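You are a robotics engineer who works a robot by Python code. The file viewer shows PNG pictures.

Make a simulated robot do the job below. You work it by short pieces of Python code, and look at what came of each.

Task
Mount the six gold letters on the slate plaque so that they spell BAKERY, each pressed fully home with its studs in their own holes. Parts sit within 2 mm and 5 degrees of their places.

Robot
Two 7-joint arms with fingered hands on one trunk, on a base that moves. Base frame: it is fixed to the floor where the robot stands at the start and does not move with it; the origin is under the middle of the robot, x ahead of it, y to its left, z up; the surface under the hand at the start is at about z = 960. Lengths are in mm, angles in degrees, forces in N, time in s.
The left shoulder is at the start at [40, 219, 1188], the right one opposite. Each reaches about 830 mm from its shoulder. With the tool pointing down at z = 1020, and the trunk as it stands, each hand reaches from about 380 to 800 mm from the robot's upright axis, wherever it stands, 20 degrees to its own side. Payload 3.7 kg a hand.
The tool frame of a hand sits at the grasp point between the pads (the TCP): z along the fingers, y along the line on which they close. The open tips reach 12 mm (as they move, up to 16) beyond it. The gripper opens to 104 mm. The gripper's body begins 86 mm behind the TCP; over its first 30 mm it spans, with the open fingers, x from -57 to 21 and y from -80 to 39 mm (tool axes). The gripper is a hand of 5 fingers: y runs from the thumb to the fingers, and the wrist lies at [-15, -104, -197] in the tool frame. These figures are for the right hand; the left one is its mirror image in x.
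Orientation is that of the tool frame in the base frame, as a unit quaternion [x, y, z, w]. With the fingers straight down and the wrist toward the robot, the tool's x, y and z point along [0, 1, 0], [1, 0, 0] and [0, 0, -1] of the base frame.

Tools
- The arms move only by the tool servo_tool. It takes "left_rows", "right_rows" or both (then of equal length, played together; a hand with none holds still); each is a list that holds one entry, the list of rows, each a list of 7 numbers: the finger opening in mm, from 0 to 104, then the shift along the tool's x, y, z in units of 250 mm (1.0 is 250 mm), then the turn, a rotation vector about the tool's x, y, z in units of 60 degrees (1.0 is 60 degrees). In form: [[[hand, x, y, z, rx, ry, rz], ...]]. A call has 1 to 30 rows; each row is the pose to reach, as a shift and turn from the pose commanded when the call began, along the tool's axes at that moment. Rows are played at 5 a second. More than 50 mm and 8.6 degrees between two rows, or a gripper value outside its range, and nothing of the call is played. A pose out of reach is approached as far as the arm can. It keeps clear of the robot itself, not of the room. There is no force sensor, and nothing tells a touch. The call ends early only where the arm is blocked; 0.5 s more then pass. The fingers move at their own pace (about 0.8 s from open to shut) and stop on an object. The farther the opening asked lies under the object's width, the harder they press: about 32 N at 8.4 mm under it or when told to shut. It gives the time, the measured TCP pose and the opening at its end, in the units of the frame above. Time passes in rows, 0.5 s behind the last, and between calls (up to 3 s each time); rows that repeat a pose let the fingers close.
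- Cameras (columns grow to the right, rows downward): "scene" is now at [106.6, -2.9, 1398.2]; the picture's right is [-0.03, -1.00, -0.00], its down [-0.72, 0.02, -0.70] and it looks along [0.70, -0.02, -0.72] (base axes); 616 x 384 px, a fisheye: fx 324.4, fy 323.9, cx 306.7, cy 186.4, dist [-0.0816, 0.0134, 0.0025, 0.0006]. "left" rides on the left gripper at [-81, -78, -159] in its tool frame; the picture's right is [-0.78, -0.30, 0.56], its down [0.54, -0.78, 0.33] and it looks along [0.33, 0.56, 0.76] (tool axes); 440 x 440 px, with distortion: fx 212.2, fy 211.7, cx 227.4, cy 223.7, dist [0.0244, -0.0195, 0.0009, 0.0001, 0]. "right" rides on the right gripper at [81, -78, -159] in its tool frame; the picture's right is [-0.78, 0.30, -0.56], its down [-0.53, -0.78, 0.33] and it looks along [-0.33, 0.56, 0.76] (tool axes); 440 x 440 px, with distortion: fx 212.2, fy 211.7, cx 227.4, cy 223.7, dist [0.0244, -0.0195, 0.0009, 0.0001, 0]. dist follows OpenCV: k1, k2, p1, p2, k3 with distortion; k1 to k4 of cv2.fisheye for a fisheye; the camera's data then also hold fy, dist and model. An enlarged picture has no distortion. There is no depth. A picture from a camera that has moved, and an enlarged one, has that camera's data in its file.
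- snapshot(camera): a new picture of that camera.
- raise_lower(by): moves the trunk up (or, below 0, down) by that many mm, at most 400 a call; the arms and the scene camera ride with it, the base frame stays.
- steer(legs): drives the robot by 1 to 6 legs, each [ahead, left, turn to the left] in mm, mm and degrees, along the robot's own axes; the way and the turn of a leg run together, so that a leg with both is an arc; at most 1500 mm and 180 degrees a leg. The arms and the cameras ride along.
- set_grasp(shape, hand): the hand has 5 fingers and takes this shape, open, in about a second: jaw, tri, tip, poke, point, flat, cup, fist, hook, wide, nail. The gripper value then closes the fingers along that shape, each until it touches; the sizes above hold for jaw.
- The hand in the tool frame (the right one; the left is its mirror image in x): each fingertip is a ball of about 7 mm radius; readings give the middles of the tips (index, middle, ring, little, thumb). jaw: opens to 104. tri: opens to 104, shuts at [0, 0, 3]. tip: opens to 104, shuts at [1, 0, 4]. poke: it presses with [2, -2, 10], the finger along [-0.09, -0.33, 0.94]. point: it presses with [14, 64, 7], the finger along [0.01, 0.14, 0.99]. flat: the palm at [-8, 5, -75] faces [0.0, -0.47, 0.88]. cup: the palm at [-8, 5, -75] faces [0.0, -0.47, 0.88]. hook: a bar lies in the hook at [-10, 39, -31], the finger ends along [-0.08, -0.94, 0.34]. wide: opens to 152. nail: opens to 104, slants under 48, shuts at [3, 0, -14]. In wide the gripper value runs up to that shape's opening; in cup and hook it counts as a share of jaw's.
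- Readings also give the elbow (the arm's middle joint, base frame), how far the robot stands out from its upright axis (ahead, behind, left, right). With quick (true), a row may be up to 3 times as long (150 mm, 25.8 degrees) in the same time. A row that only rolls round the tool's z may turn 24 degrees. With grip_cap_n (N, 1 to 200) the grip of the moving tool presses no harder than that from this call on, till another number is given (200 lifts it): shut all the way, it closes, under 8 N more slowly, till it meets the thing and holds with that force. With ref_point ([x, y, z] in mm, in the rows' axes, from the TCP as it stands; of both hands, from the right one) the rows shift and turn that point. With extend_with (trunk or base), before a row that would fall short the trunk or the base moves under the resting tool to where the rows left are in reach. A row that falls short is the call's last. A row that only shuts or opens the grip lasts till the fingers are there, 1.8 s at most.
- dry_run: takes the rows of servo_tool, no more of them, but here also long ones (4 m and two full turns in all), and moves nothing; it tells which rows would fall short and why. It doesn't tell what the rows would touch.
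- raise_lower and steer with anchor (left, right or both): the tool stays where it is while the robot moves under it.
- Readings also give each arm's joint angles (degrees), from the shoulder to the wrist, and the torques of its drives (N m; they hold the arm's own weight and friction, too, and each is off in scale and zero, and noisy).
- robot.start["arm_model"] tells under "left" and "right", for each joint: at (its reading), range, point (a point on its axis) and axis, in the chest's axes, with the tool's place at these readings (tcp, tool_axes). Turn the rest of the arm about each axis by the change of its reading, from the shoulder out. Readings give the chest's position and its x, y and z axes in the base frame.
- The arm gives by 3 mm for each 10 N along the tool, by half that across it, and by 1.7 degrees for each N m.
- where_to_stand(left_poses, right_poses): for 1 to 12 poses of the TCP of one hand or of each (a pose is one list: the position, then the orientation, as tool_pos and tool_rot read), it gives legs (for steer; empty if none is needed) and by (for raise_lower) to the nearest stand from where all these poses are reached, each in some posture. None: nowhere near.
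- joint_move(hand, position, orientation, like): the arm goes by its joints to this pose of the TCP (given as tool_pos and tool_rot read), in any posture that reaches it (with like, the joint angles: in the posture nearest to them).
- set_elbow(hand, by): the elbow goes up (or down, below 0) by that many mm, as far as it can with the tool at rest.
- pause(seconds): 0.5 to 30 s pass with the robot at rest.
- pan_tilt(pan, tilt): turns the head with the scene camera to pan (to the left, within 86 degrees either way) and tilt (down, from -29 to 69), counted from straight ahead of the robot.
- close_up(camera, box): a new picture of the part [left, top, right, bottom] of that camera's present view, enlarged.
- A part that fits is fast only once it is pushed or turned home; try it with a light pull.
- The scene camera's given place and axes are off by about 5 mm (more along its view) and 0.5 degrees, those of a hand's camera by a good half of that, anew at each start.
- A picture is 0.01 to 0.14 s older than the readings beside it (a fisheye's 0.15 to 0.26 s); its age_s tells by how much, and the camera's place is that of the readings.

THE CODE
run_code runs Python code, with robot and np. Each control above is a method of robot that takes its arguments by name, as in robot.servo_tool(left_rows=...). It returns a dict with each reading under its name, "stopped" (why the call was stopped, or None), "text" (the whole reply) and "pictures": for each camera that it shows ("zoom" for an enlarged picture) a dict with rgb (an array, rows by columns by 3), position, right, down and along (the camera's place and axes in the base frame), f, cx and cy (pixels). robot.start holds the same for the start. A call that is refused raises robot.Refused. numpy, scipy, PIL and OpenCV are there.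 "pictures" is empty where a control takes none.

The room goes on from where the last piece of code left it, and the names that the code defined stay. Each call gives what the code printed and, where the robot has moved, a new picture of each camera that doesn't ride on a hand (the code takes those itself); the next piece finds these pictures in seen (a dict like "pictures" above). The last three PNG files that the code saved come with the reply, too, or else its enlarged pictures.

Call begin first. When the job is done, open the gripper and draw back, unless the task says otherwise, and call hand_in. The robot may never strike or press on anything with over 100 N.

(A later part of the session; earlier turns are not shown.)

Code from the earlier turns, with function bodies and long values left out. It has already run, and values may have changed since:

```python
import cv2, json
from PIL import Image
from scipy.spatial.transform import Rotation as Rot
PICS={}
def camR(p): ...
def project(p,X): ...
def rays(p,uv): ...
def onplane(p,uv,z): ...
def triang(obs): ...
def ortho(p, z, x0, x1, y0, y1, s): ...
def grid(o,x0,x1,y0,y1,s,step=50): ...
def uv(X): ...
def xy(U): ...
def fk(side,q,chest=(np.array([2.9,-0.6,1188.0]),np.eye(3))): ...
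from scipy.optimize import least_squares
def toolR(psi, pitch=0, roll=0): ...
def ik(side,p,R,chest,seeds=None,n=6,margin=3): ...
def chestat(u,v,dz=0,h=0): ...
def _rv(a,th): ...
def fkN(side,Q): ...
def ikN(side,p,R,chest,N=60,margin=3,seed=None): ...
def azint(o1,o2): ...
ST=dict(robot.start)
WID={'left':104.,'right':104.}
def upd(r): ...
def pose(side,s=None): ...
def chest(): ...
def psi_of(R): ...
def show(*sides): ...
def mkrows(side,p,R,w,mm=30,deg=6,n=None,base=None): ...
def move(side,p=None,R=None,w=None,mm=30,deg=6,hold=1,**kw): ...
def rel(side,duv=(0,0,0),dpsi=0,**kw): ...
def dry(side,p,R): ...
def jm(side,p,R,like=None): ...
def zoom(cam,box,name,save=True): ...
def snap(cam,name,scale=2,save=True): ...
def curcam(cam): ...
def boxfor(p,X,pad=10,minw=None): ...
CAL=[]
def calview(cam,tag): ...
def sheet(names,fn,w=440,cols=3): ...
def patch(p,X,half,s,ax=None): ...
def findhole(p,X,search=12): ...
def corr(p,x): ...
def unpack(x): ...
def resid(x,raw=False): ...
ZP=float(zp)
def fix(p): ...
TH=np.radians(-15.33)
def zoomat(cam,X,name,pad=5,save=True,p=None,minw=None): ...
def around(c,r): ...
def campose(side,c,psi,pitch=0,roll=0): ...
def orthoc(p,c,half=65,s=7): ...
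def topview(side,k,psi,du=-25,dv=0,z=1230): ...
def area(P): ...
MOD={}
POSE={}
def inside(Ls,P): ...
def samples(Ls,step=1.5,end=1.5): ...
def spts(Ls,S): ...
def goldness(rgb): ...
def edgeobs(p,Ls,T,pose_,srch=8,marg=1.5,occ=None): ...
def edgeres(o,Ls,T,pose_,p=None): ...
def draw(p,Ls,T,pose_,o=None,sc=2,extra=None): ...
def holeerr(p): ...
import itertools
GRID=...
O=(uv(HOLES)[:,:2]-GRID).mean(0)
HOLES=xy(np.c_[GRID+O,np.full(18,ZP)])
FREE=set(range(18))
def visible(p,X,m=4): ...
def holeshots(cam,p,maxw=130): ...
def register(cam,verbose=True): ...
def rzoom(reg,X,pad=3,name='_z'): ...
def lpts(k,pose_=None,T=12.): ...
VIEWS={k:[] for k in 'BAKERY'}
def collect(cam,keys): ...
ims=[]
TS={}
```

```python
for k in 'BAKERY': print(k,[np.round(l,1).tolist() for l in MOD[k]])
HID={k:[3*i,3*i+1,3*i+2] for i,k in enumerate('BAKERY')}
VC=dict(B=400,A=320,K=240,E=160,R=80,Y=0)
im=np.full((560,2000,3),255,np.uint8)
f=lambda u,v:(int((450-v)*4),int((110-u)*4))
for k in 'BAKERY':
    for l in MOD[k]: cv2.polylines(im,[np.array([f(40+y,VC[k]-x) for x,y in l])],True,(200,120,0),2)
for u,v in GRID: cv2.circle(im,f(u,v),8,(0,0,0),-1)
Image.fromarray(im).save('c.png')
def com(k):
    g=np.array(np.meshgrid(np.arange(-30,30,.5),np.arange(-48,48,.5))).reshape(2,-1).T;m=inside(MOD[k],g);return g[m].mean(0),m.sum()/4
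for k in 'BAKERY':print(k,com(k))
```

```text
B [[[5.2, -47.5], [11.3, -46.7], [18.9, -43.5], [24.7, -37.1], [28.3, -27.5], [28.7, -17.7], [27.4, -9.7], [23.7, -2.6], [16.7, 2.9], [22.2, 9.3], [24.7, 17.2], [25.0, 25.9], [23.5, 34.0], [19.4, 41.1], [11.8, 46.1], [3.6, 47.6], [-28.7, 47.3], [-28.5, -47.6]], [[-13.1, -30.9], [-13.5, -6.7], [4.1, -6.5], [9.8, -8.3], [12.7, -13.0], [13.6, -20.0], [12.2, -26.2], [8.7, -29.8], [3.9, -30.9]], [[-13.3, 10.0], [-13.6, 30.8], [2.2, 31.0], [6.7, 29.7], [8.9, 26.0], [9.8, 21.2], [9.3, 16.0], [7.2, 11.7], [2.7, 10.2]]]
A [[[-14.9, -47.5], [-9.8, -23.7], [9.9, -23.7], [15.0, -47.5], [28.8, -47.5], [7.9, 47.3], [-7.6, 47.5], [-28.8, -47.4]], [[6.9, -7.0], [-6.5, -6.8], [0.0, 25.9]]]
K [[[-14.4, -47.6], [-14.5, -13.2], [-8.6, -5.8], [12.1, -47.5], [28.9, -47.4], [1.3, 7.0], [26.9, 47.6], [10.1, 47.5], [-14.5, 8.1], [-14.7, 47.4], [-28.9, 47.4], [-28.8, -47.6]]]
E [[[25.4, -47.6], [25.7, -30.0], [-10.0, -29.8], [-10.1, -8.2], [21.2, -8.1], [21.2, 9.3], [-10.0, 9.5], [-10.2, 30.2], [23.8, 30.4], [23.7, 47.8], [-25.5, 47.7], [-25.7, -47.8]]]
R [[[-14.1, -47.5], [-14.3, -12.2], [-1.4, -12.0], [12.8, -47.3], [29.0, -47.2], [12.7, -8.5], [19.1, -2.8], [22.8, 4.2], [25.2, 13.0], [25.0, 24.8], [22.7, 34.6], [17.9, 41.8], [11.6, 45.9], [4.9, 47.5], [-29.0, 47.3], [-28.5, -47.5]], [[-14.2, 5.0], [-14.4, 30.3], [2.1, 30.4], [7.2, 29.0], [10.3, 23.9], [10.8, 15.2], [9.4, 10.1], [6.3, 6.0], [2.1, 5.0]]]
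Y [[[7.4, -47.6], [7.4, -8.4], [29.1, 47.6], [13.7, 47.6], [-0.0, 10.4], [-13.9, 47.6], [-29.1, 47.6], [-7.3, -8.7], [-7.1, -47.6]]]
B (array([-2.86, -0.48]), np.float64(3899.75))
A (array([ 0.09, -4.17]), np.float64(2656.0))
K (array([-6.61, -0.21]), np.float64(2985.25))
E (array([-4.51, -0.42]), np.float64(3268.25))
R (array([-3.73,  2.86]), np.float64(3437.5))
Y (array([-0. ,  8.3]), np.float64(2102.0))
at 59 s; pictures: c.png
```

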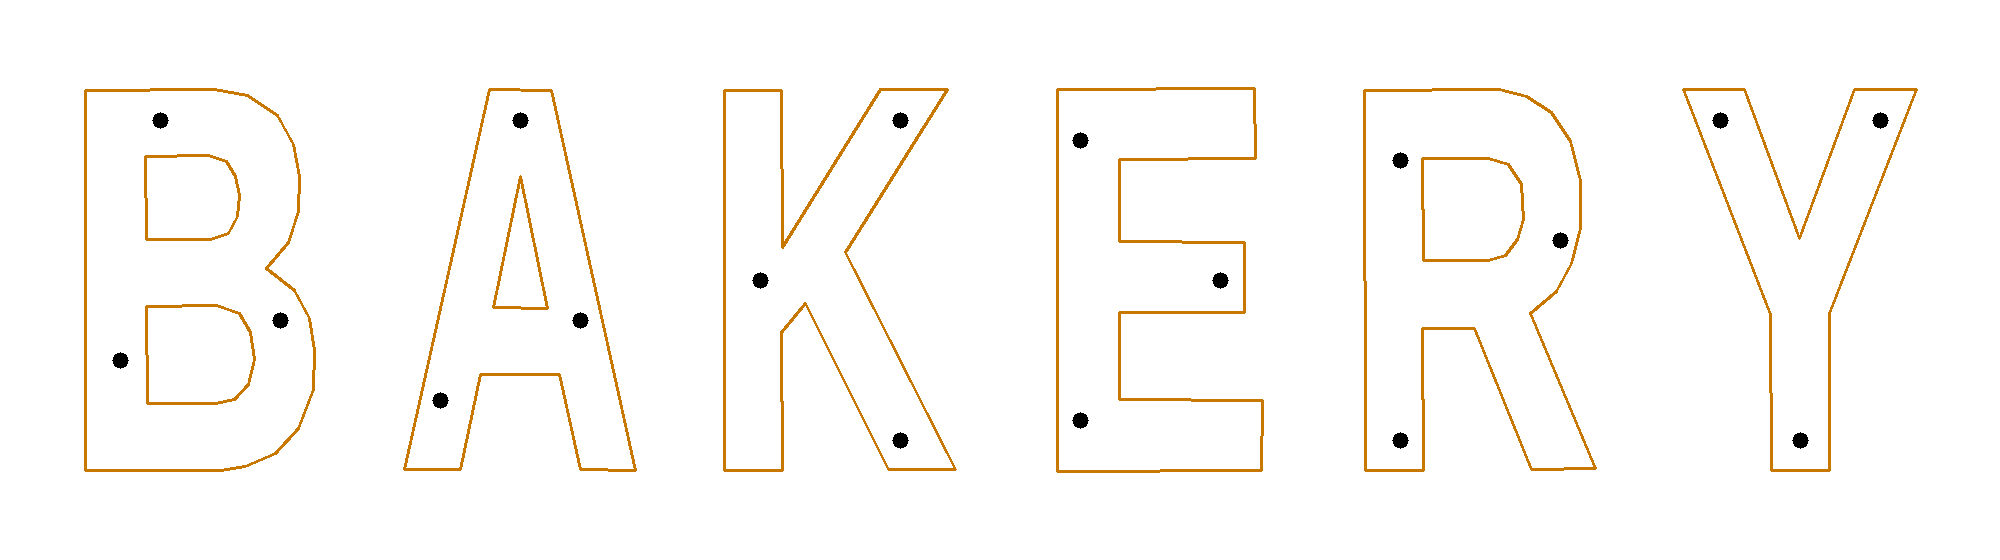

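```python
TT=12.
move('left',xy([520,330,1120]),toolR(0));move('right',xy([520,-110,1120]),toolR(0))
r=upd(robot.steer(legs=[[20,-40,0.6]])); print(ST['robot x, y, heading'],uv(ST['chest position']))
upd(robot.set_grasp(shape='tri',hand='left'));upd(robot.set_grasp(shape='tip',hand='right'))
def grip(side,w,n=2,**kw):
    WID[side]=float(w);return upd(robot.servo_tool(**{side+'_rows':[[[float(w),0,0,0,0,0,0]]*n]},**kw))
ims=[]
for w in [104,88,70,45,25]:
    WID['left']=WID['right']=w
    upd(robot.servo_tool(left_rows=[[[w,0,0,0,0,0,0]]*2],right_rows=[[[w,0,0,0,0,0,0]]*2]))
    for s in ['left','right']: print(w,s,ST[s+'_width'],ST[s+'_fingertips'])
    if w in(104,45):
        for s in ['left','right']:
            p,R=pose(s);ims.append(zoomat('scene',np.r_[around(p,60),around(p+[0,0,130],60)],'_z',save=False)['rgb'])
sheet(ims,'c.png',616,2);show()
```

```text
[59.9, 51.2, -15.3] [  48.93   65.47 1180.8 ]
104 left 101.9 [[-9.3, 58.2, 2.8], [9.2, 59.1, 4.7], [24.5, -7.2, -55.4], [35.9, -8.5, -60.6], [0.3, -59.9, 2.5]]
104 right 103.9 [[1.5, 58.0, 1.7], [-8.8, -3.8, -46.9], [-24.8, -7.7, -54.9], [-36.0, -7.9, -61.0], [-0.5, -60.0, 1.5]]
88 left 89.2 [[-8.9, 49.9, 3.9], [7.9, 51.1, 4.7], [24.5, -7.6, -56.3], [35.4, -7.4, -62.4], [-0.7, -49.7, 4.3]]
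88 right 87.2 [[0.6, 50.7, 3.6], [-8.8, -3.8, -46.9], [-24.8, -7.7, -54.9], [-37.3, -8.2, -61.2], [-0.3, -49.9, 3.7]]
70 left 70.3 [[-9.6, 41.7, 4.5], [8.6, 41.7, 3.6], [24.7, -6.8, -55.0], [35.4, -7.4, -62.4], [0.3, -42.7, 3.0]]
70 right 66.6 [[0.0, 42.3, 4.3], [-8.8, -3.8, -46.9], [-25.3, -7.5, -56.3], [-35.8, -7.6, -61.8], [0.0, -43.9, 2.7]]
45 left 45.2 [[-9.0, 29.3, 3.8], [9.3, 30.4, 3.9], [25.0, -6.9, -55.3], [35.5, -7.5, -60.9], [-0.5, -29.8, 3.2]]
45 right 43.4 [[-0.3, 29.2, 4.7], [-8.8, -3.8, -46.9], [-25.3, -7.5, -56.3], [-37.4, -8.2, -61.6], [0.1, -29.7, 3.5]]
25 left 23.4 [[-9.6, 18.9, 3.8], [9.1, 20.7, 3.5], [24.9, -7.1, -54.6], [37.3, -8.2, -62.0], [-0.3, -19.5, 2.7]]
25 right 25.3 [[1.2, 19.2, 4.5], [-8.8, -3.8, -46.9], [-25.3, -7.5, -56.3], [-35.9, -7.7, -61.8], [0.7, -21.2, 3.0]]
left uvz [ 538.07  293.81 1118.9 ] psi 0.70 zdir [   0.3   -0.2 -100. ] w 23.4 q [ 99.  56. -75. 112.  73. -89.  56.] elb [ 277.  537. 1216.]
right uvz [ 542.49 -144.83 1120.  ] psi 0.54 zdir [  -0.4   -0.2 -100. ] w 25.3 q [  99.   53.  -74.  111. -108.   90. -124.] elb [ 285. -393. 1218.]
at 73 s; pictures: scene, c.png
```

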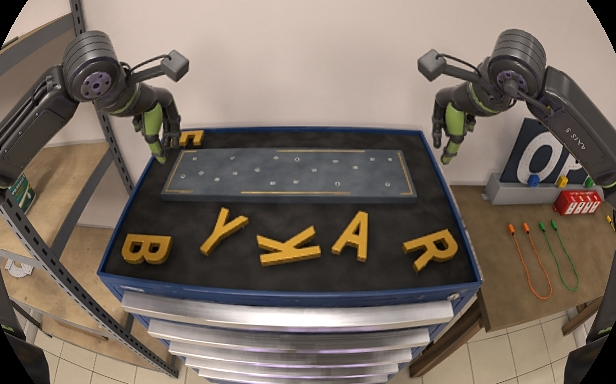

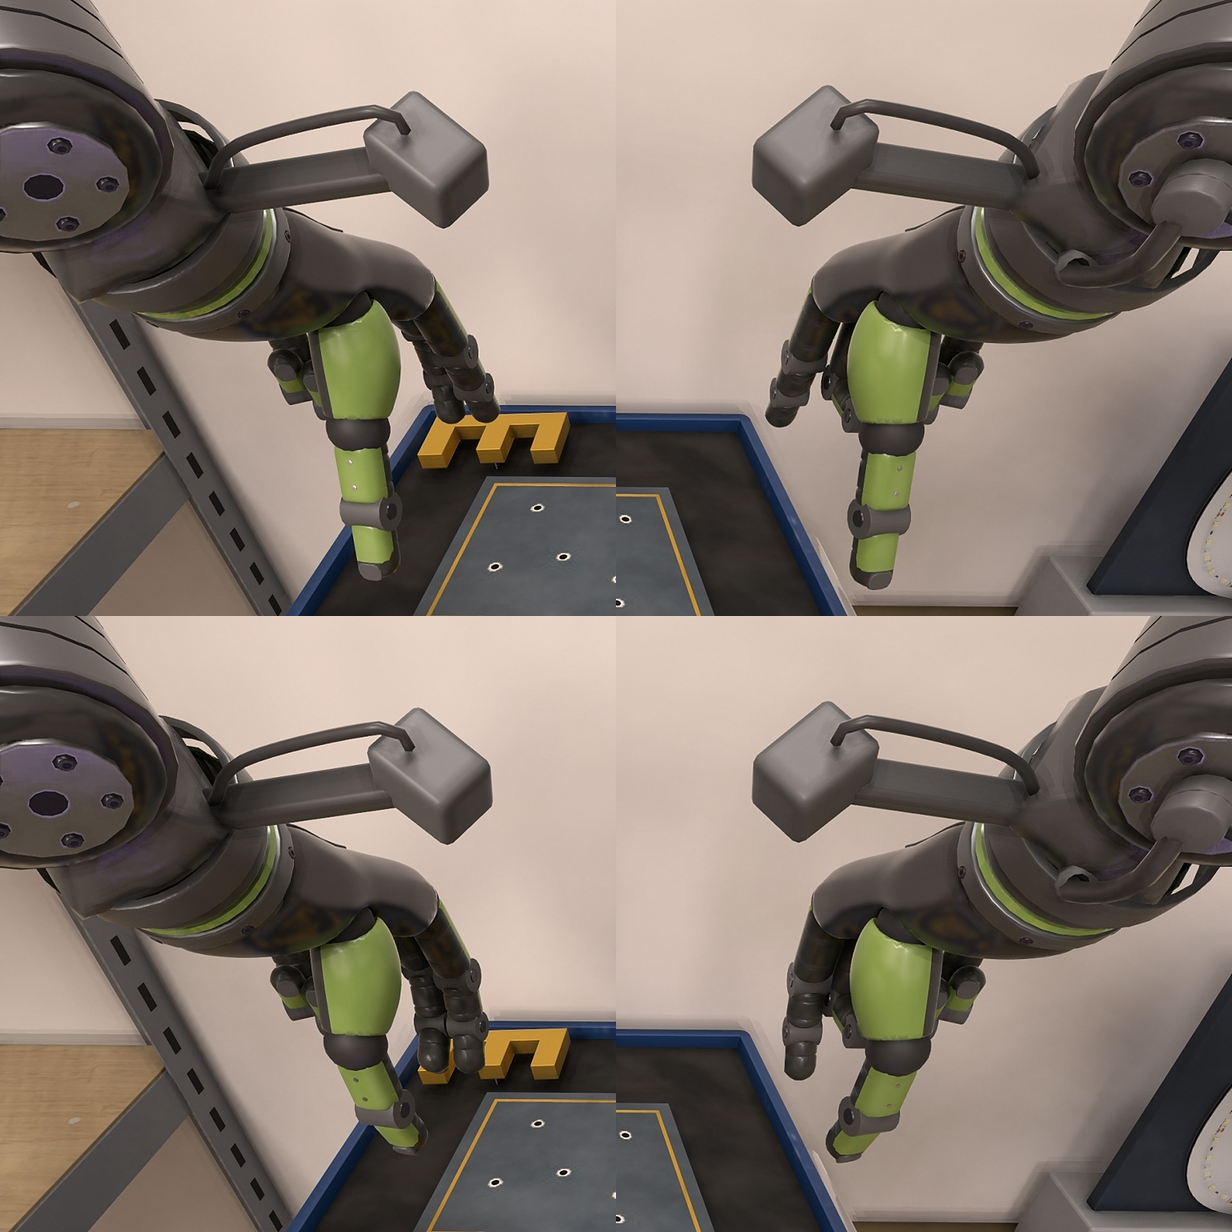

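```python
HE={}
for s in ['left','right']:
    ts=[];Rs=[]
    for n in CAL:
        p=PICS[n]
        if p['cam']==s:
            t,R=pose(s,p['st']);f_=fix(p);ts.append(R.T@(f_['position']-t));Rs.append(R.T@camR(f_).T)
    HE[s]=(np.mean(ts,0),Rot.from_matrix(Rs).mean().as_matrix());print(s,HE[s][0],np.std(ts,0))
def truetool(g):
    t,R=HE[g['cam']];Rt=camR(g['p']).T@R.T;return g['p']['position']-Rt@t,Rt
def delta(side,dp,dR=np.eye(3),**kw):
    p,R=pose(side);return move(side,p+dp,dR@R,**kw)
def goto(side,p,R,tol=0.6,n=3,**kw):
    for i in range(n+1):
        g=register(side,False);t,Rt=truetool(g);e=p-t;er=Rot.from_matrix(R@Rt.T)
        print('  goto err',uv(e),np.round(uv(er.as_rotvec(degrees=True)),2),'holes',len({i for _,i,_ in g['obs']}))
        if (np.linalg.norm(e)<tol and np.degrees(er.magnitude())<0.4) or i==n: return g
        delta(side,e,er.as_matrix(),hold=2,**kw)
def grasppose(k,xy_,ang,depth=5.3,pitch=0):
    t,R=POSE[k];c=t+R@np.r_[xy_,-depth];Rt=toolR(psi_of(R)+ang,pitch);return c-Rt[:,2]*3.7,Rt
grip('right',104);grip('left',104)
gp,gR=grasppose('B',(-11,0),0)
move('left',xy([470,340,1080]),toolR(-45));show('left')
move('left',gp+[0,0,45],gR);show('left')
g=goto('left',gp+[0,0,45],gR)
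snap('left','L2')
```

```text
left [ -84.24  -79.7  -158.64] [1.08 0.85 1.06]
right [  82.68  -79.07 -163.73] [0.4  0.3  0.75]
left uvz [ 469.76  340.61 1081.7 ] psi -45.01 zdir [  -0.6   -0.6 -100. ] w 98.0 q [ 88.  76. -68. 115. 102. -71.  -5.] elb [ 179.  587. 1184.]
left uvz [ 452.77  353.06 1023.8 ] psi -88.45 zdir [  -0.1    0.6 -100. ] w 98.0 q [ 79.  71. -69. 102. 120. -81. -58.] elb [ 206.  580. 1168.]
  goto err [-0.72  2.27 -0.29] [-0.18  0.16 -0.86] holes 8
  goto err [ 0.21 -0.35  0.68] [-0.25  0.12  0.83] holes 8
  goto err [0.25 0.14 1.07] [ 0.25 -0.06 -0.05] holes 8
  goto err [-0.28  0.73 -0.96] [-0.16 -0.04 -0.01] holes 8
at 85 s; pictures: scene, L2.png
```

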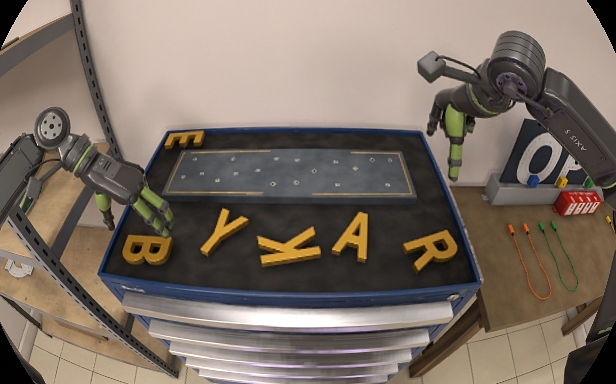

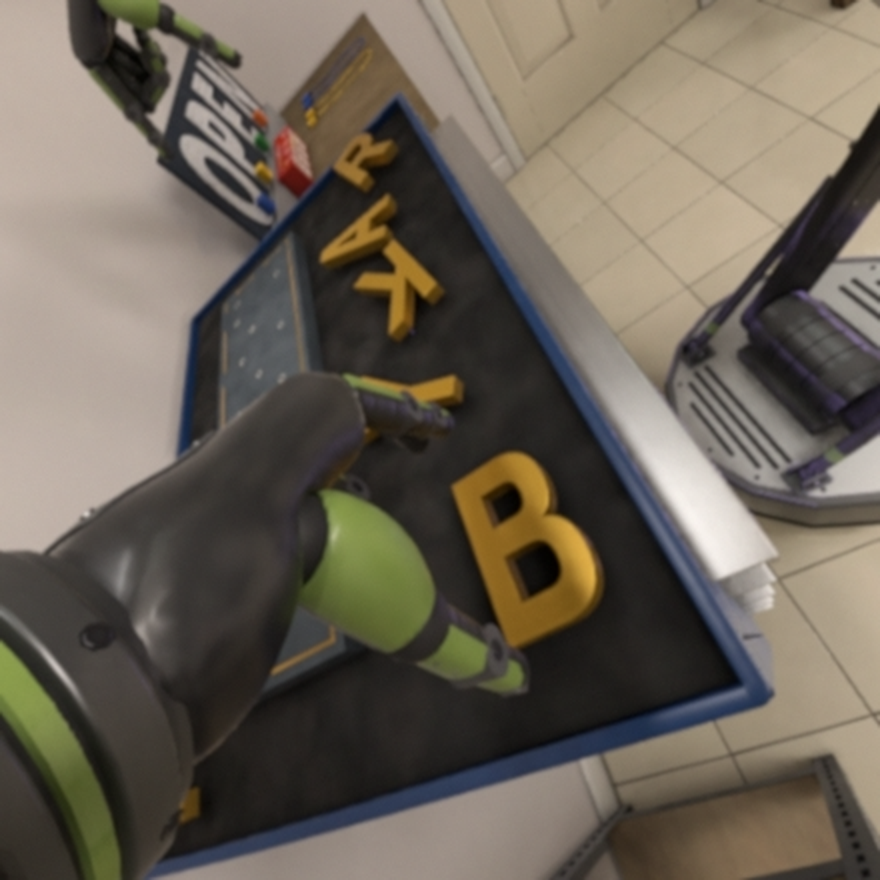

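```python
r=robot.snapshot(camera='left');print(r.keys())
for s in ['left','right']:
    ts=[];Rs=[]
    for n in CAL:
        p=PICS[n]
        if p['cam']==s and not p['view'].endswith('0'):
            t,R=pose(s,p['st']);f_=fix(p);ts.append(R.T@(f_['position']-t));Rs.append(R.T@camR(f_).T)
    HE[s]=(np.median(ts,0),Rot.from_matrix(Rs).mean().as_matrix());print(s,HE[s][0],np.std(ts,0))
print(np.round(ts,1))
print(ST['left_width'],ST['left_fingertips'])
grip('left',96);print(ST['left_width'],ST['left_fingertips'])
grip('left',104,5);print(ST['left_width'],ST['left_fingertips'])
def tipsview(side,g,gs=None,extra=None):
    t,R=truetool(g);F=np.array(ST[side+'_fingertips'])[[0,1,4]]@R.T+t;ims=[]
    for gg in [g]+([gs] if gs else []):
        z=rzoom(gg,np.r_[F,F+[0,0,30],F-[0,0,20]],12);im=cv2.resize(z['rgb'],None,fx=2,fy=2,interpolation=cv2.INTER_CUBIC)
        for X in F:
            q=project(z,X)[0]*2+.5;rad=7*z['f']*2/((X-z['position'])@z['along']);cv2.circle(im,(int(q[0]),int(q[1])),int(rad),(255,0,0),1,cv2.LINE_AA)
        ims.append(im)
    return ims
g=register('left');gs=register('scene');sheet(tipsview('left',g,gs),'c.png',800,2)
```

```text
dict_keys(['stopped', 'text', 'taken', 'pictures'])
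left [ -84.49  -79.62 -158.42] [1.12 0.86 1.07]
right [  82.79  -79.12 -163.86] [0.34 0.32 0.81]
[[  82.9  -79.1 -163.9]
 [  82.9  -79.1 -163.9]
 [  82.9  -79.1 -163.9]
 [  82.8  -78.3 -161.8]
 [  82.8  -78.3 -161.8]
 [  83.3  -79.2 -164.3]
 [  83.3  -79.2 -164.3]
 [  83.3  -79.2 -164.3]
 [  82.7  -79.3 -163.8]
 [  82.7  -79.3 -163.8]
 [  82.7  -79.3 -163.8]
 [  82.2  -78.9 -163.9]
 [  82.2  -78.9 -163.9]]
98.0 [[-9.4, 58.9, 2.8], [9.8, 58.4, 4.0], [24.9, -7.1, -54.6], [37.3, -8.2, -62.0], [0.3, -59.0, 1.5]]
96.1 [[-8.5, 56.8, 3.3], [9.4, 54.4, 4.1], [24.9, -7.1, -54.6], [35.7, -8.1, -61.7], [-0.2, -56.5, 2.9]]
102.4 [[-9.1, 58.6, 3.3], [9.6, 59.2, 3.8], [24.9, -7.1, -54.6], [35.7, -8.1, -61.7], [0.5, -60.4, 0.6]]
 reg left [10, 11, 12, 13, 14, 15, 16, 17] [ 1.11 -2.85  0.28  0.01  0.02  0.06] max px 0.09
 reg scene [0, 1, 2, 3, 4, 5, 6, 7, 8, 9, 10, 11, 12, 13, 14, 15, 16, 17] [-3.58 -2.22  3.25  0.12 -0.02  0.14] max px 0.12
at 88 s; pictures: scene, c.png
```

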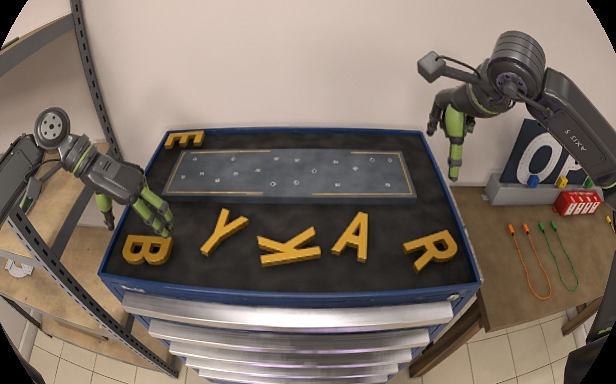

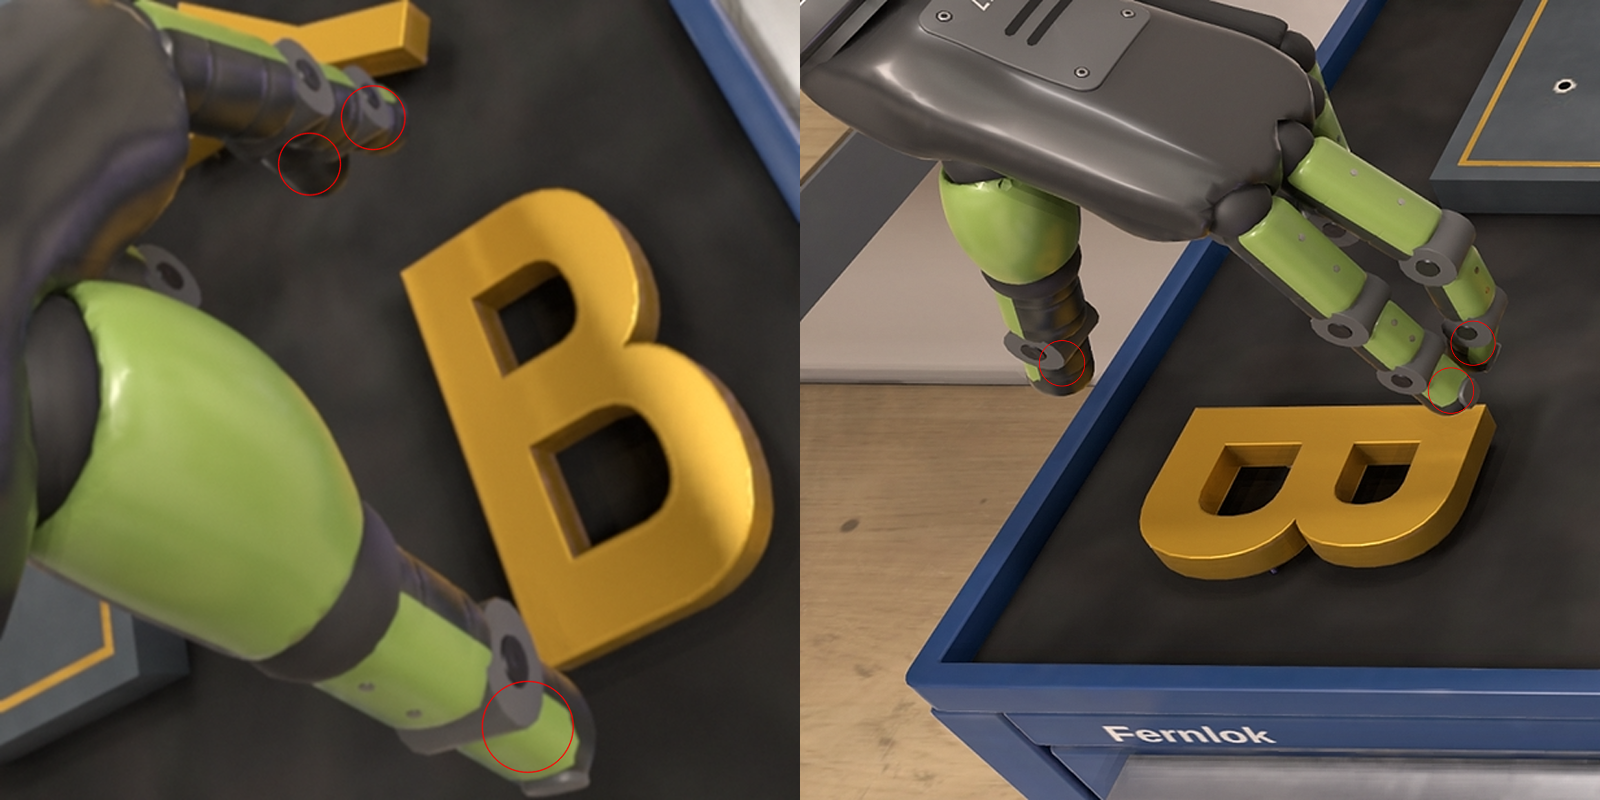

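```python
upd(robot.pause(seconds=1.5))
for s in ['left','right']:
    p=curcam(s);t,R=pose(s);print(R.T@(p['position']-t));f_=fix(p);HE[s]=(R.T@(f_['position']-t),HE[s][1]);print(s,HE[s][0])
def settle(s=1.0): return upd(robot.pause(seconds=s))
g=register('left');t,R=truetool(g);print(uv(gp-t))
delta('left',gp+[0,0,18]-t,mm=10);settle();g=register('left');t,R=truetool(g);print(uv(gp-t),psi_of(R),psi_of(gR));show('left')
gs=register('scene');sheet(tipsview('left',g,gs),'c.png',800,2)
```

```text
[ -78.96  -79.55 -158.21]
left [ -82.46  -80.68 -157.94]
[  80.53  -77.94 -158.34]
right [  83.21  -78.47 -162.57]
 reg left [10, 11, 12, 13, 14, 15, 16, 17] [ 1.13 -2.87  0.3   0.01  0.02  0.06] max px 0.07
[  2.05   0.58 -46.4 ]
 reg left [8, 9, 10, 11, 12, 13, 14, 15, 16, 17] [ 0.04 -2.3   0.61 -0.02  0.02 -0.09] max px 0.10
[  0.2    0.88 -18.39] -88.50192313498808 -88.57356928626726
left uvz [453.22 354.43 997.9 ] psi -88.45 zdir [  -0.3    0.4 -100. ] w 102.4 q [ 76.  72. -70. 102. 119. -78. -61.] elb [ 199.  579. 1162.]
 reg scene [0, 1, 2, 3, 4, 5, 6, 7, 8, 9, 10, 11, 12, 13, 14, 15, 16, 17] [-3.58 -2.21  3.25  0.12 -0.02  0.14] max px 0.12
at 91 s; pictures: scene, c.png
```

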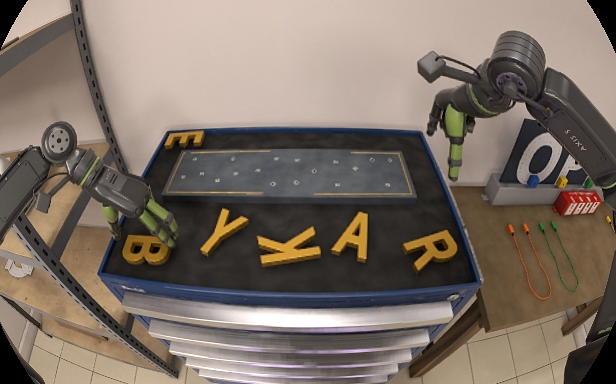

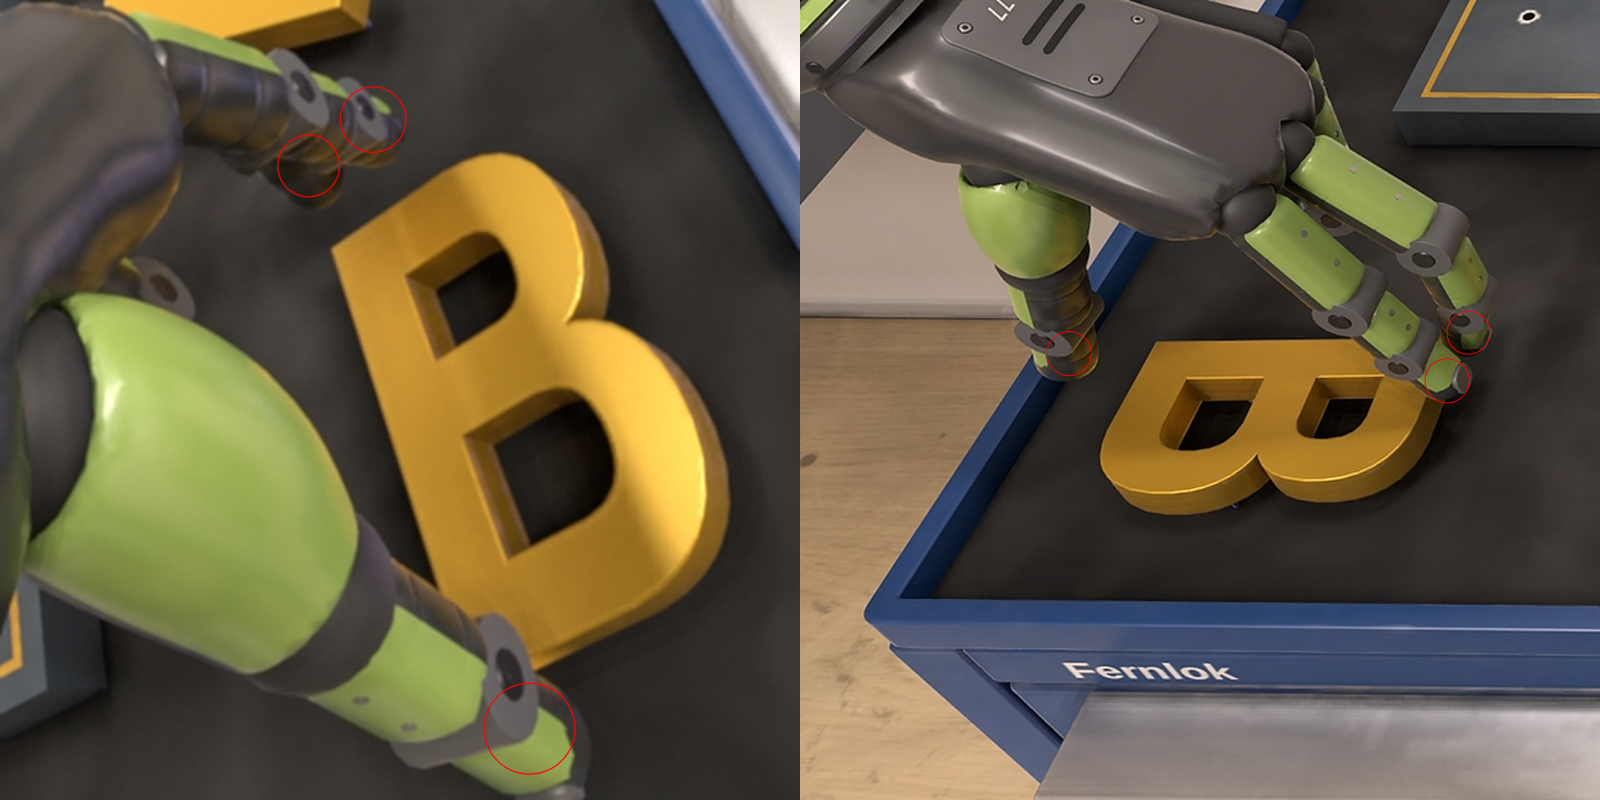

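```python
HE['left']=(np.array([-84.5,-79.3,-158.6]),HE['left'][1]);HE['right']=(np.array([83.3,-78.8,-163.5]),HE['right'][1])
t,R=truetool(g);e=gp-t;print(uv(e))
delta('left',e*[1,1,0]+[0,0,-2]);delta('left',e*[0,0,1]+[0,0,2],mm=5,hold=2);g=register('left');t,R=truetool(g);print(uv(gp-t))
def fitpose(k,ps,pose_,srch=(10,6,3,2),prior=(5,5,5,3,3,3),verbose=True):
    t,R=pose_;t0,R0=pose_;Ls=MOD[k]
    for sr in srch:
        os_=[edgeobs(p,Ls,TT,(t,R),srch=sr) for p in ps]
        mk=lambda x:(t0+x[:3],Rot.from_rotvec(np.radians(x[3:])).as_matrix()@R0)
        x0=np.r_[t-t0,Rot.from_matrix(R@R0.T).as_rotvec(degrees=True)]
        s=least_squares(lambda x:np.concatenate([edgeres(o,Ls,TT,mk(x)) for o in os_]+[x/np.array(prior)]),x0,loss='cauchy' if sr<4 else 'soft_l1',f_scale=0.6)
        t,R=mk(s.x)
    if verbose: print(' fit',k,uv(t),'psi %.2f'%psi_of(R),'tilt',np.round(np.degrees(uv(R[:,2])[:2]),2),[(len(o['q']),round(float(np.median(np.abs(edgeres(o,Ls,TT,(t,R))))),2)) for o in os_ if len(o['q'])])
    return (t,R),os_
z=rzoom(g,lpts('B'),8);zs=rzoom(register('scene'),lpts('B'),8);P,os_=fitpose('B',[z,zs],POSE['B'])
i1=tipsview('left',g)[0]
grip('left',86,5);print(ST['left_width'],ST['left_fingertips'])
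g=register('left');gs=register('scene');z=rzoom(g,lpts('B'),8);zs=rzoom(gs,lpts('B'),8);P,os_=fitpose('B',[z,zs],POSE['B'])
sheet([i1,draw(z,MOD['B'],TT,P,os_[0]),draw(zs,MOD['B'],TT,P,os_[1])],'c.png',650,3)
```

```text
[ -1.81  -0.56 -17.73]
 reg left [7, 8, 9, 10, 11, 12, 13, 14, 15, 16, 17] [ 1.09 -2.38  1.05  0.   -0.01  0.02] max px 0.14
[ 0.15 -0.4   0.64]
 reg scene [0, 1, 2, 3, 4, 5, 6, 7, 8, 9, 10, 11, 12, 13, 14, 15, 16, 17] [-3.18 -1.9   3.54  0.1   0.    0.15] max px 0.42
 fit B [440.33 352.58 981.06] psi -88.68 tilt [-0.38  0.35] [(212, 0.41), (202, 0.25)]
92.7 [[-8.6, 51.9, 3.4], [9.2, 52.0, 4.0], [24.0, -6.9, -63.7], [36.3, -6.7, -69.7], [0.4, -51.3, 3.2]]
 reg left [7, 8, 9, 10, 11, 12, 13, 14, 15, 16, 17] [ 0.5  -1.01 -0.26  0.07  0.   -0.02] max px 0.13
 reg scene [0, 1, 2, 3, 4, 5, 6, 7, 8, 9, 10, 11, 12, 13, 14, 15, 16, 17] [-3.1  -1.91  3.5   0.1   0.01  0.15] max px 0.41
 fit B [440.3  353.32 981.24] psi -88.83 tilt [-0.63  1.25] [(212, 0.41), (201, 0.24)]
at 95 s; pictures: scene, c.png
```

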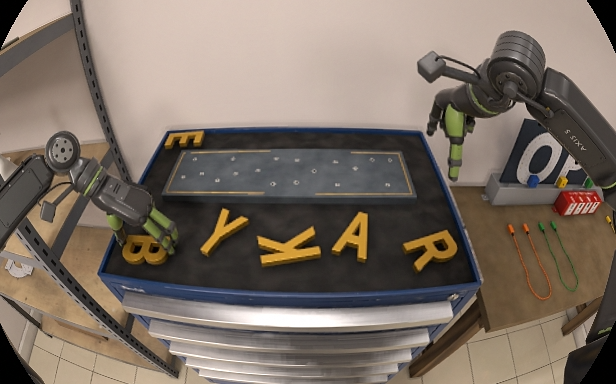

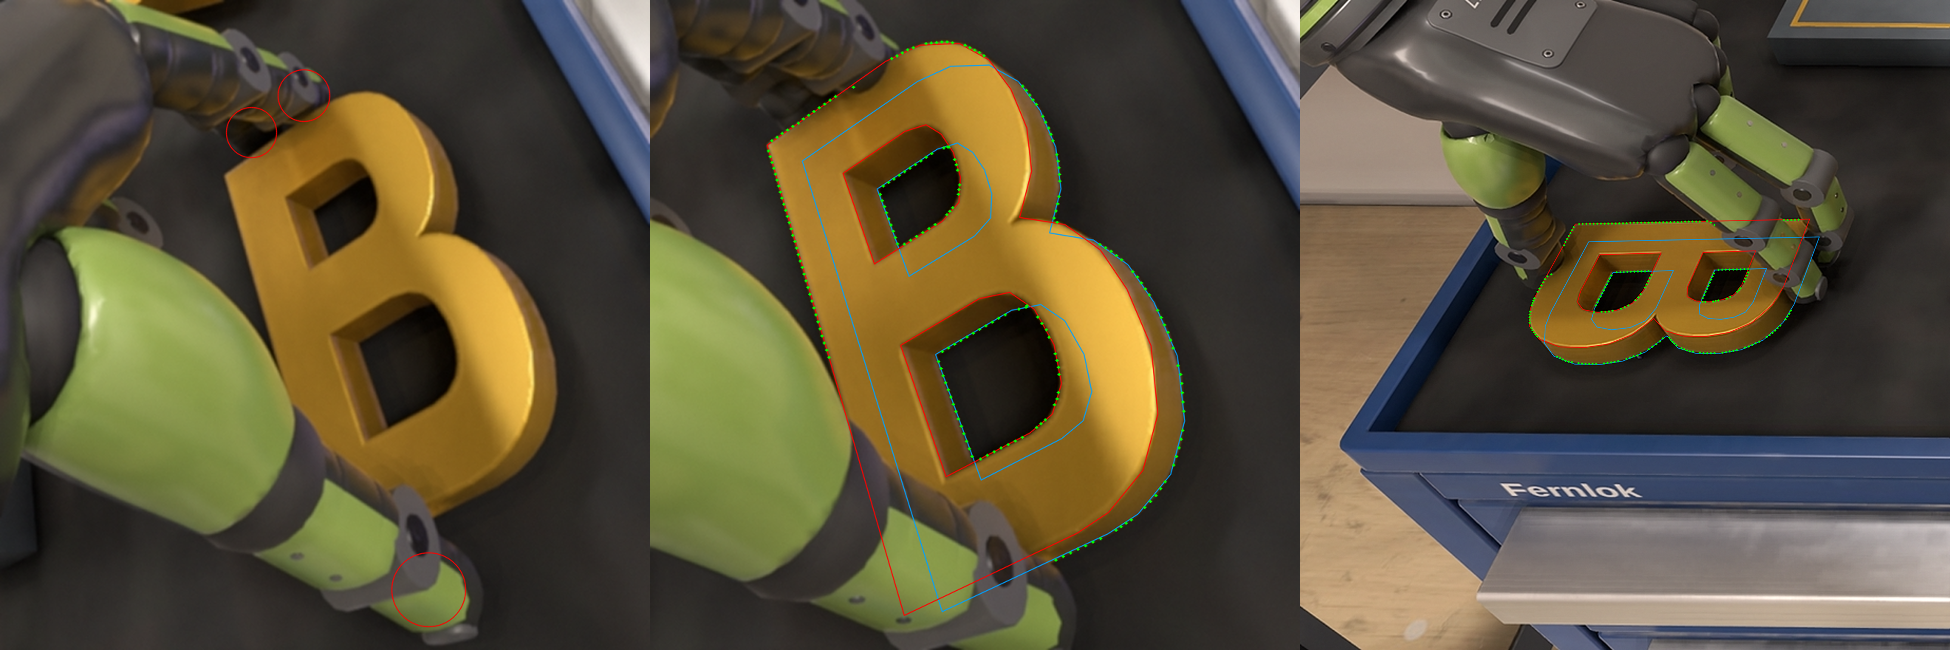

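```python
def inhand(g,P):
    t,R=truetool(g);return R.T@(P[0]-t),R.T@P[1]
def fromhand(g,Hh):
    t,R=truetool(g);return t+R@Hh[0],R@Hh[1]
def home(k,h=0.):
    return xy([O[0]+40,O[1]+VC[k],ZP+TT+h]),Rot.from_euler('z',TH-np.pi/2).as_matrix()
def toolfor(P,Hh):
    R=P[1]@Hh[1].T;return P[0]-R@Hh[0],R
IH=inhand(g,P);print(IH[0])
rel('left',(0,0,25),mm=6);rel('left',(0,0,45),mm=15)
t,R=toolfor(home('B',45),IH);print(uv(t),psi_of(R))
move('left',t+[0,0,15],R,mm=20,deg=6);move('left',t,R,hold=2);show('left')
g=register('left');P=fromhand(g,IH);z=rzoom(g,lpts('B',P),8);P,os_=fitpose('B',[z],P);print(inhand(g,P)[0],ST['left_width'])
def checkik(side,p,R):
    e,Q,El=ikN(side,p,R,chest(),N=20,seed=ST[side+'_joint angles']);i=np.argmin(e*50+np.abs(Q-ST[side+'_joint angles']).sum(1));print('ik err %.1f'%e[i],np.round(Q[i]),'elbow',np.round(uv(El[i])))
op,oR=xy([620,110,1060]),toolR(30,45);checkik('right',op,oR);print(dry('right',op,oR))
sheet([draw(z,MOD['B'],TT,P,os_[0]),curcam('left')['rgb']],'c.png',700,2)
```

```text
[-10.5    0.09  -0.71]
[ 652.19  320.63 1035.58] 0.30715566524755783
left uvz [ 651.61  320.27 1036.1 ] psi 0.21 zdir [  -2.7   -0.9 -100. ] w 92.4 q [ 88.  47. -79.  87.  65. -72.  42.] elb [ 316.  507. 1189.]
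 reg left [2, 3, 4, 5, 6, 7] [-0.22 -0.6  -0.96 -0.02 -0.07 -0.07] max px 0.12
 fit B [ 651.68  311.04 1036.61] psi -0.46 tilt [-0.23  0.12] [(217, 0.32)]
[-10.67  -0.5   -0.83] 92.4
ik err 26.4 [  27.   -6.  -17.  107. -161.   56. -169.] elbow [ 274. -189.  942.]
right hand would fall short: row 5, 6 (row 5: joint 5 at its end (1 is at the shoulder); short by 4.0 mm and 1.0 degrees; another posture of the arm reaches the last pose; with extend_with the robot looks for a place from which the rows are in reach)
right fingertips at the last pose, as now bent (base frame): [[667.0, -47.0, 1098.0], [593.0, -75.0, 1090.0], [589.0, -93.0, 1095.0], [587.0, -105.0, 1098.0], [586.0, -68.0, 1016.0]]
at 102 s; pictures: scene, c.png
```

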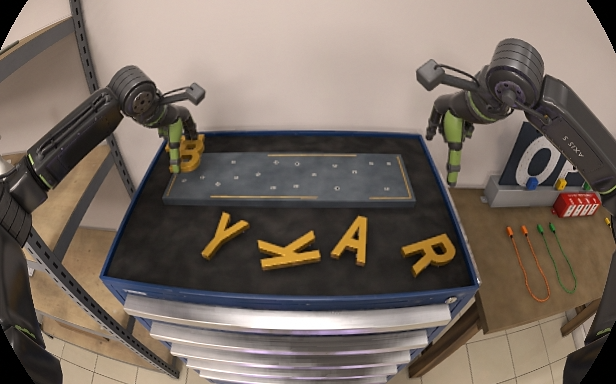

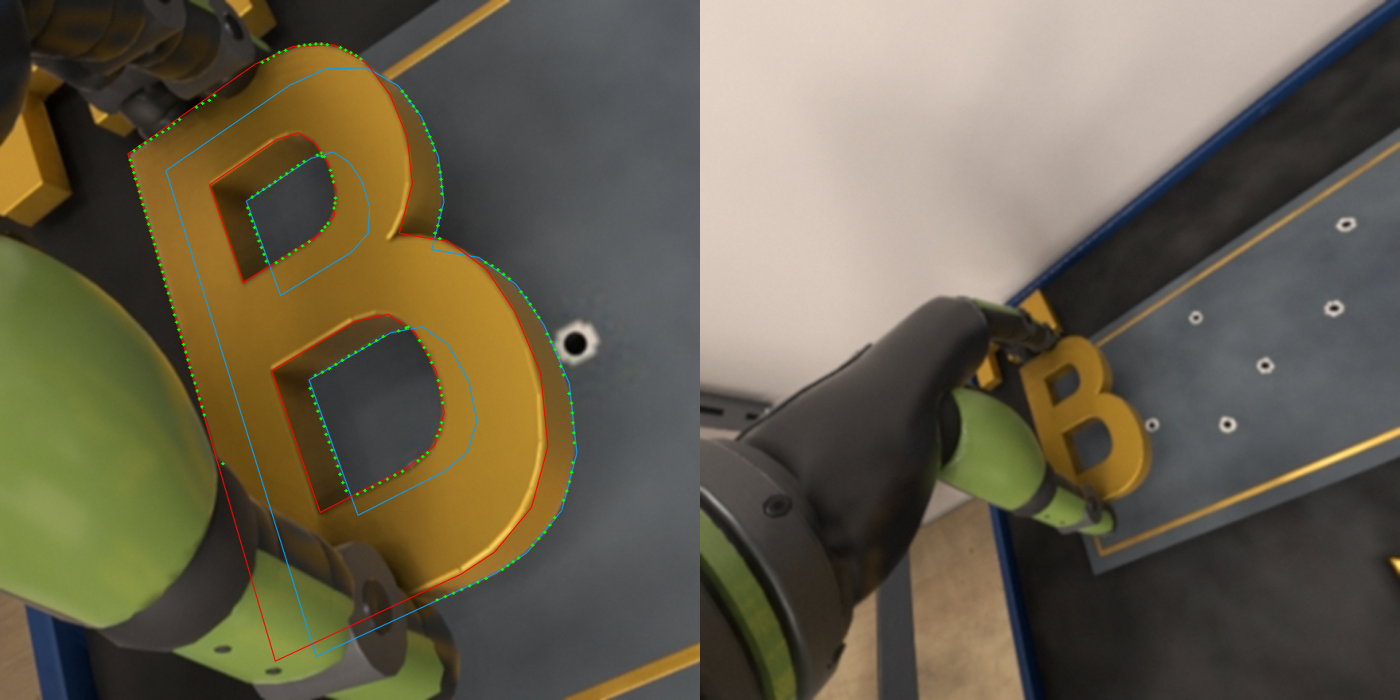

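```python
q=np.array(ST['right_joint angles']);print(q)
qa=np.array([80,45,-74,105,-108,15,-124.]);pa,Ra,pts=fk('right',qa,chest());print(uv(pa),uv(Ra[:,2]),uv(pts[[3,5]]))
qb=qa.copy();qb[4]+=180;qb[5]*=-1;qb[6]+=180;pb,Rb,_=fk('right',qb,chest());print(uv(pb))
for s in np.linspace(0,1,5): print(uv(fk('right',q+(qa-q)*s,chest())[0]),uv(fk('right',qa+(qb-qa)*s,chest())[0]))
```

```text
[  96.4   53.3  -73.   112.6 -109.3   89.1 -123.8]
[ 582.53   73.22 1176.62] [ 0.1   0.86 -0.5 ] [[ 319.29 -361.99 1157.61]
 [ 486.36 -126.24 1208.59]]
[ 582.6    73.15 1176.52]
[ 537.98 -143.8  1122.94] [ 582.53   73.22 1176.62]
[ 564.49  -75.1  1118.46] [ 572.29   74.24 1258.44]
[ 579.21  -12.26 1127.35] [ 627.56   38.3  1263.81]
[ 584.38   38.73 1147.9 ] [ 635.11   40.55 1198.13]
[ 582.53   73.22 1176.62] [ 582.6    73.15 1176.52]
at 102 s; pictures: none, as the robot has not moved
```

```python
qa=np.array([82,72,-70,105,-108,12,-124.]);pa,Ra,pts=fk('right',qa,chest());print(uv(pa),uv(Ra[:,2]),uv(pts[[3,5]]))
qb=qa.copy();qb[4]+=180;qb[5]*=-1;qb[6]+=180
for s in np.linspace(0,1,5): print(uv(fk('right',q+(qa-q)*s,chest())[0]),uv(fk('right',qa+(qb-qa)*s,chest())[0]))
try:
    jm('right',pa,Ra,qa);show('right')
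    jm('right',pa,Ra,qb);show('right')
except robot.Refused as e: print(e)
show('left')
```

```text
[ 628.29 -174.01 1234.11] [ 0.53  0.71 -0.46] [[ 199.84 -447.25 1184.21]
 [ 451.02 -309.78 1248.23]]
[ 537.98 -143.8  1122.94] [ 628.29 -174.01 1234.11]
[ 572.81 -128.72 1131.94] [ 614.82 -169.85 1308.63]
[ 601.94 -127.95 1156.45] [ 646.52 -223.78 1314.88]
[ 621.78 -143.44 1192.14] [ 657.69 -224.23 1253.02]
[ 628.29 -174.01 1234.11] [ 628.34 -174.1  1234.02]
right uvz [ 628.87 -174.34 1234.8 ] psi -10.64 zdir [ 52.7  71.3 -46.3] w 102.0 q [ 134.   69. -133.  106.  -58.   -6. -161.] elb [ 189. -445. 1272.]
right uvz [ 626.59 -173.21 1233.4 ] psi -10.34 zdir [ 52.7  71.3 -46.2] w 102.0 q [104.  73. -96. 106.  56.  -6.  77.] elb [ 193. -453. 1223.]
left uvz [ 651.62  321.   1037.3 ] psi 0.21 zdir [  -2.7   -0.9 -100. ] w 93.1 q [ 88.  47. -79.  87.  65. -72.  42.] elb [ 313.  506. 1193.]
at 110 s; pictures: scene
```

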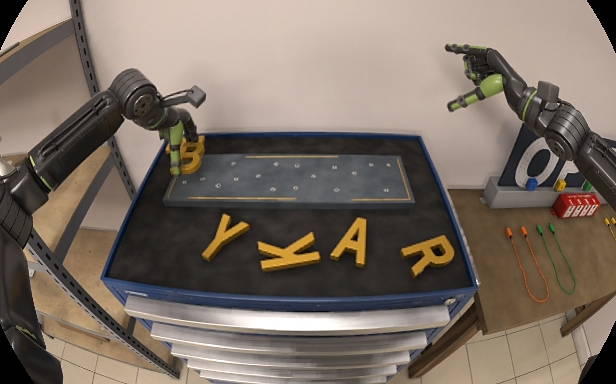

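```python
jm('right',xy([560,-130,1150]),toolR(10,20),[90,55,-73,108,65,-65,50]);show('right')
for (u,v,z,psi,pit) in [(620,110,1060,30,45),(640,110,1060,50,45),(660,100,1060,70,40)]:
    op,oR=xy([u,v,z]),toolR(psi,pit);checkik('right',op,oR);print(uv(op+oR@HE['right'][0]),uv(op+oR@[-15,-104,-197]));print(dry('right',op,oR)[:200])
```

```text
right uvz [ 559.96 -128.74 1149.6 ] psi 9.70 zdir [ 33.8   6.1 -93.9] w 102.0 q [ 89.  59. -66. 122.  57. -75.  54.] elb [ 265. -414. 1198.]
ik err 0.0 [ 55.  24. -60. 108.   4. -49.  53.] elbow [ 334. -265. 1029.]
[ 429.97   96.47 1119.89] [ 443.18   -9.41 1125.76]
every row is in reach
right fingertips at the last pose, as now bent (base frame): [[667.0, -48.0, 1098.0], [593.0, -77.0, 1090.0], [589.0, -94.0, 1094.0], [587.0, -106.0, 1098.0], [586.0, -69.0, 1016
ik err 0.0 [ 76.  33. -82.  95.  27. -14.  51.] elbow [ 354. -309. 1126.]
[ 466.06   32.3  1119.89] [ 514.68  -62.69 1125.76]
every row is in reach
right fingertips at the last pose, as now bent (base frame): [[680.0, -40.0, 1098.0], [621.0, -92.0, 1090.0], [623.0, -110.0, 1094.0], [625.0, -122.0, 1098.0], [611.0, -88.0, 101
ik err 0.0 [ 106.   20. -131.   70.   46.   33.   62.] elbow [ 380. -248. 1263.]
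[ 525.13  -26.99 1134.6 ] [ 603.54  -98.99 1144.06]
every row is in reach
right fingertips at the last pose, as now bent (base frame): [[688.0, -41.0, 1094.0], [650.0, -111.0, 1093.0], [658.0, -127.0, 1098.0], [665.0, -137.0, 1102.0], [636.0, -116.0, 1
at 113 s; pictures: scene
```

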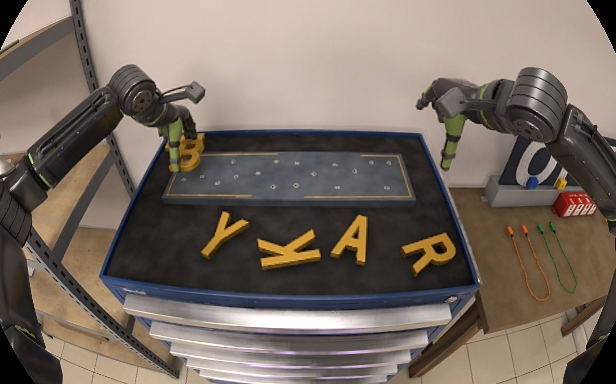

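```python
move('right',xy([610,0,1110]),toolR(35,35),w=15);show('right')
move('right',xy([635,120,1060]),toolR(48,45),hold=2);show('right')
STUD={k:np.array([[VC[k]-v,u-40] for u,v in GRID[HID[k]]]) for k in 'BAKERY'};SL=10.
def studs(k,P,d=None):
    d=SL if d is None else d;return np.c_[STUD[k],np.full(3,-TT-d)]@P[1].T+P[0]
g=register('left');gr=register('right');P=fromhand(g,IH)
z=rzoom(g,lpts('B',P),8);zr=rzoom(gr,np.r_[lpts('B',P),studs('B',P)],3);P,os_=fitpose('B',[z,zr],P);print(inhand(g,P)[0])
sheet([draw(zr,MOD['B'],TT,P,os_[1],extra=studs('B',P)),curcam('right')['rgb']],'c.png',880,2)
```

```text
right uvz [ 610.51   -0.72 1109.7 ] psi 35.34 zdir [ 46.9  32.5 -82.1] w 12.1 q [ 77.  48. -69. 113.  44. -42.  43.] elb [ 308. -372. 1146.]
right uvz [ 634.42  121.24 1059.9 ] psi 47.67 zdir [ 47.   52.8 -70.7] w 12.0 q [ 67.  30. -70.  98.  32. -22.  39.] elb [ 346. -298. 1085.]
 reg left [2, 3, 4, 5, 6, 7] [-0.62 -0.3   0.54 -0.   -0.2  -0.06] max px 0.09
 reg right [0, 1, 2, 3, 4, 5, 6, 7, 8, 9, 10, 11, 12] [-0.88  1.47  0.76  0.01  0.08 -0.05] max px 0.09
 fit B [ 651.14  312.03 1037.2 ] psi 0.26 tilt [0.69 1.09] [(216, 0.4), (71, 0.19)]
[-10.72  -1.2   -1.22]
at 117 s; pictures: scene, c.png
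```

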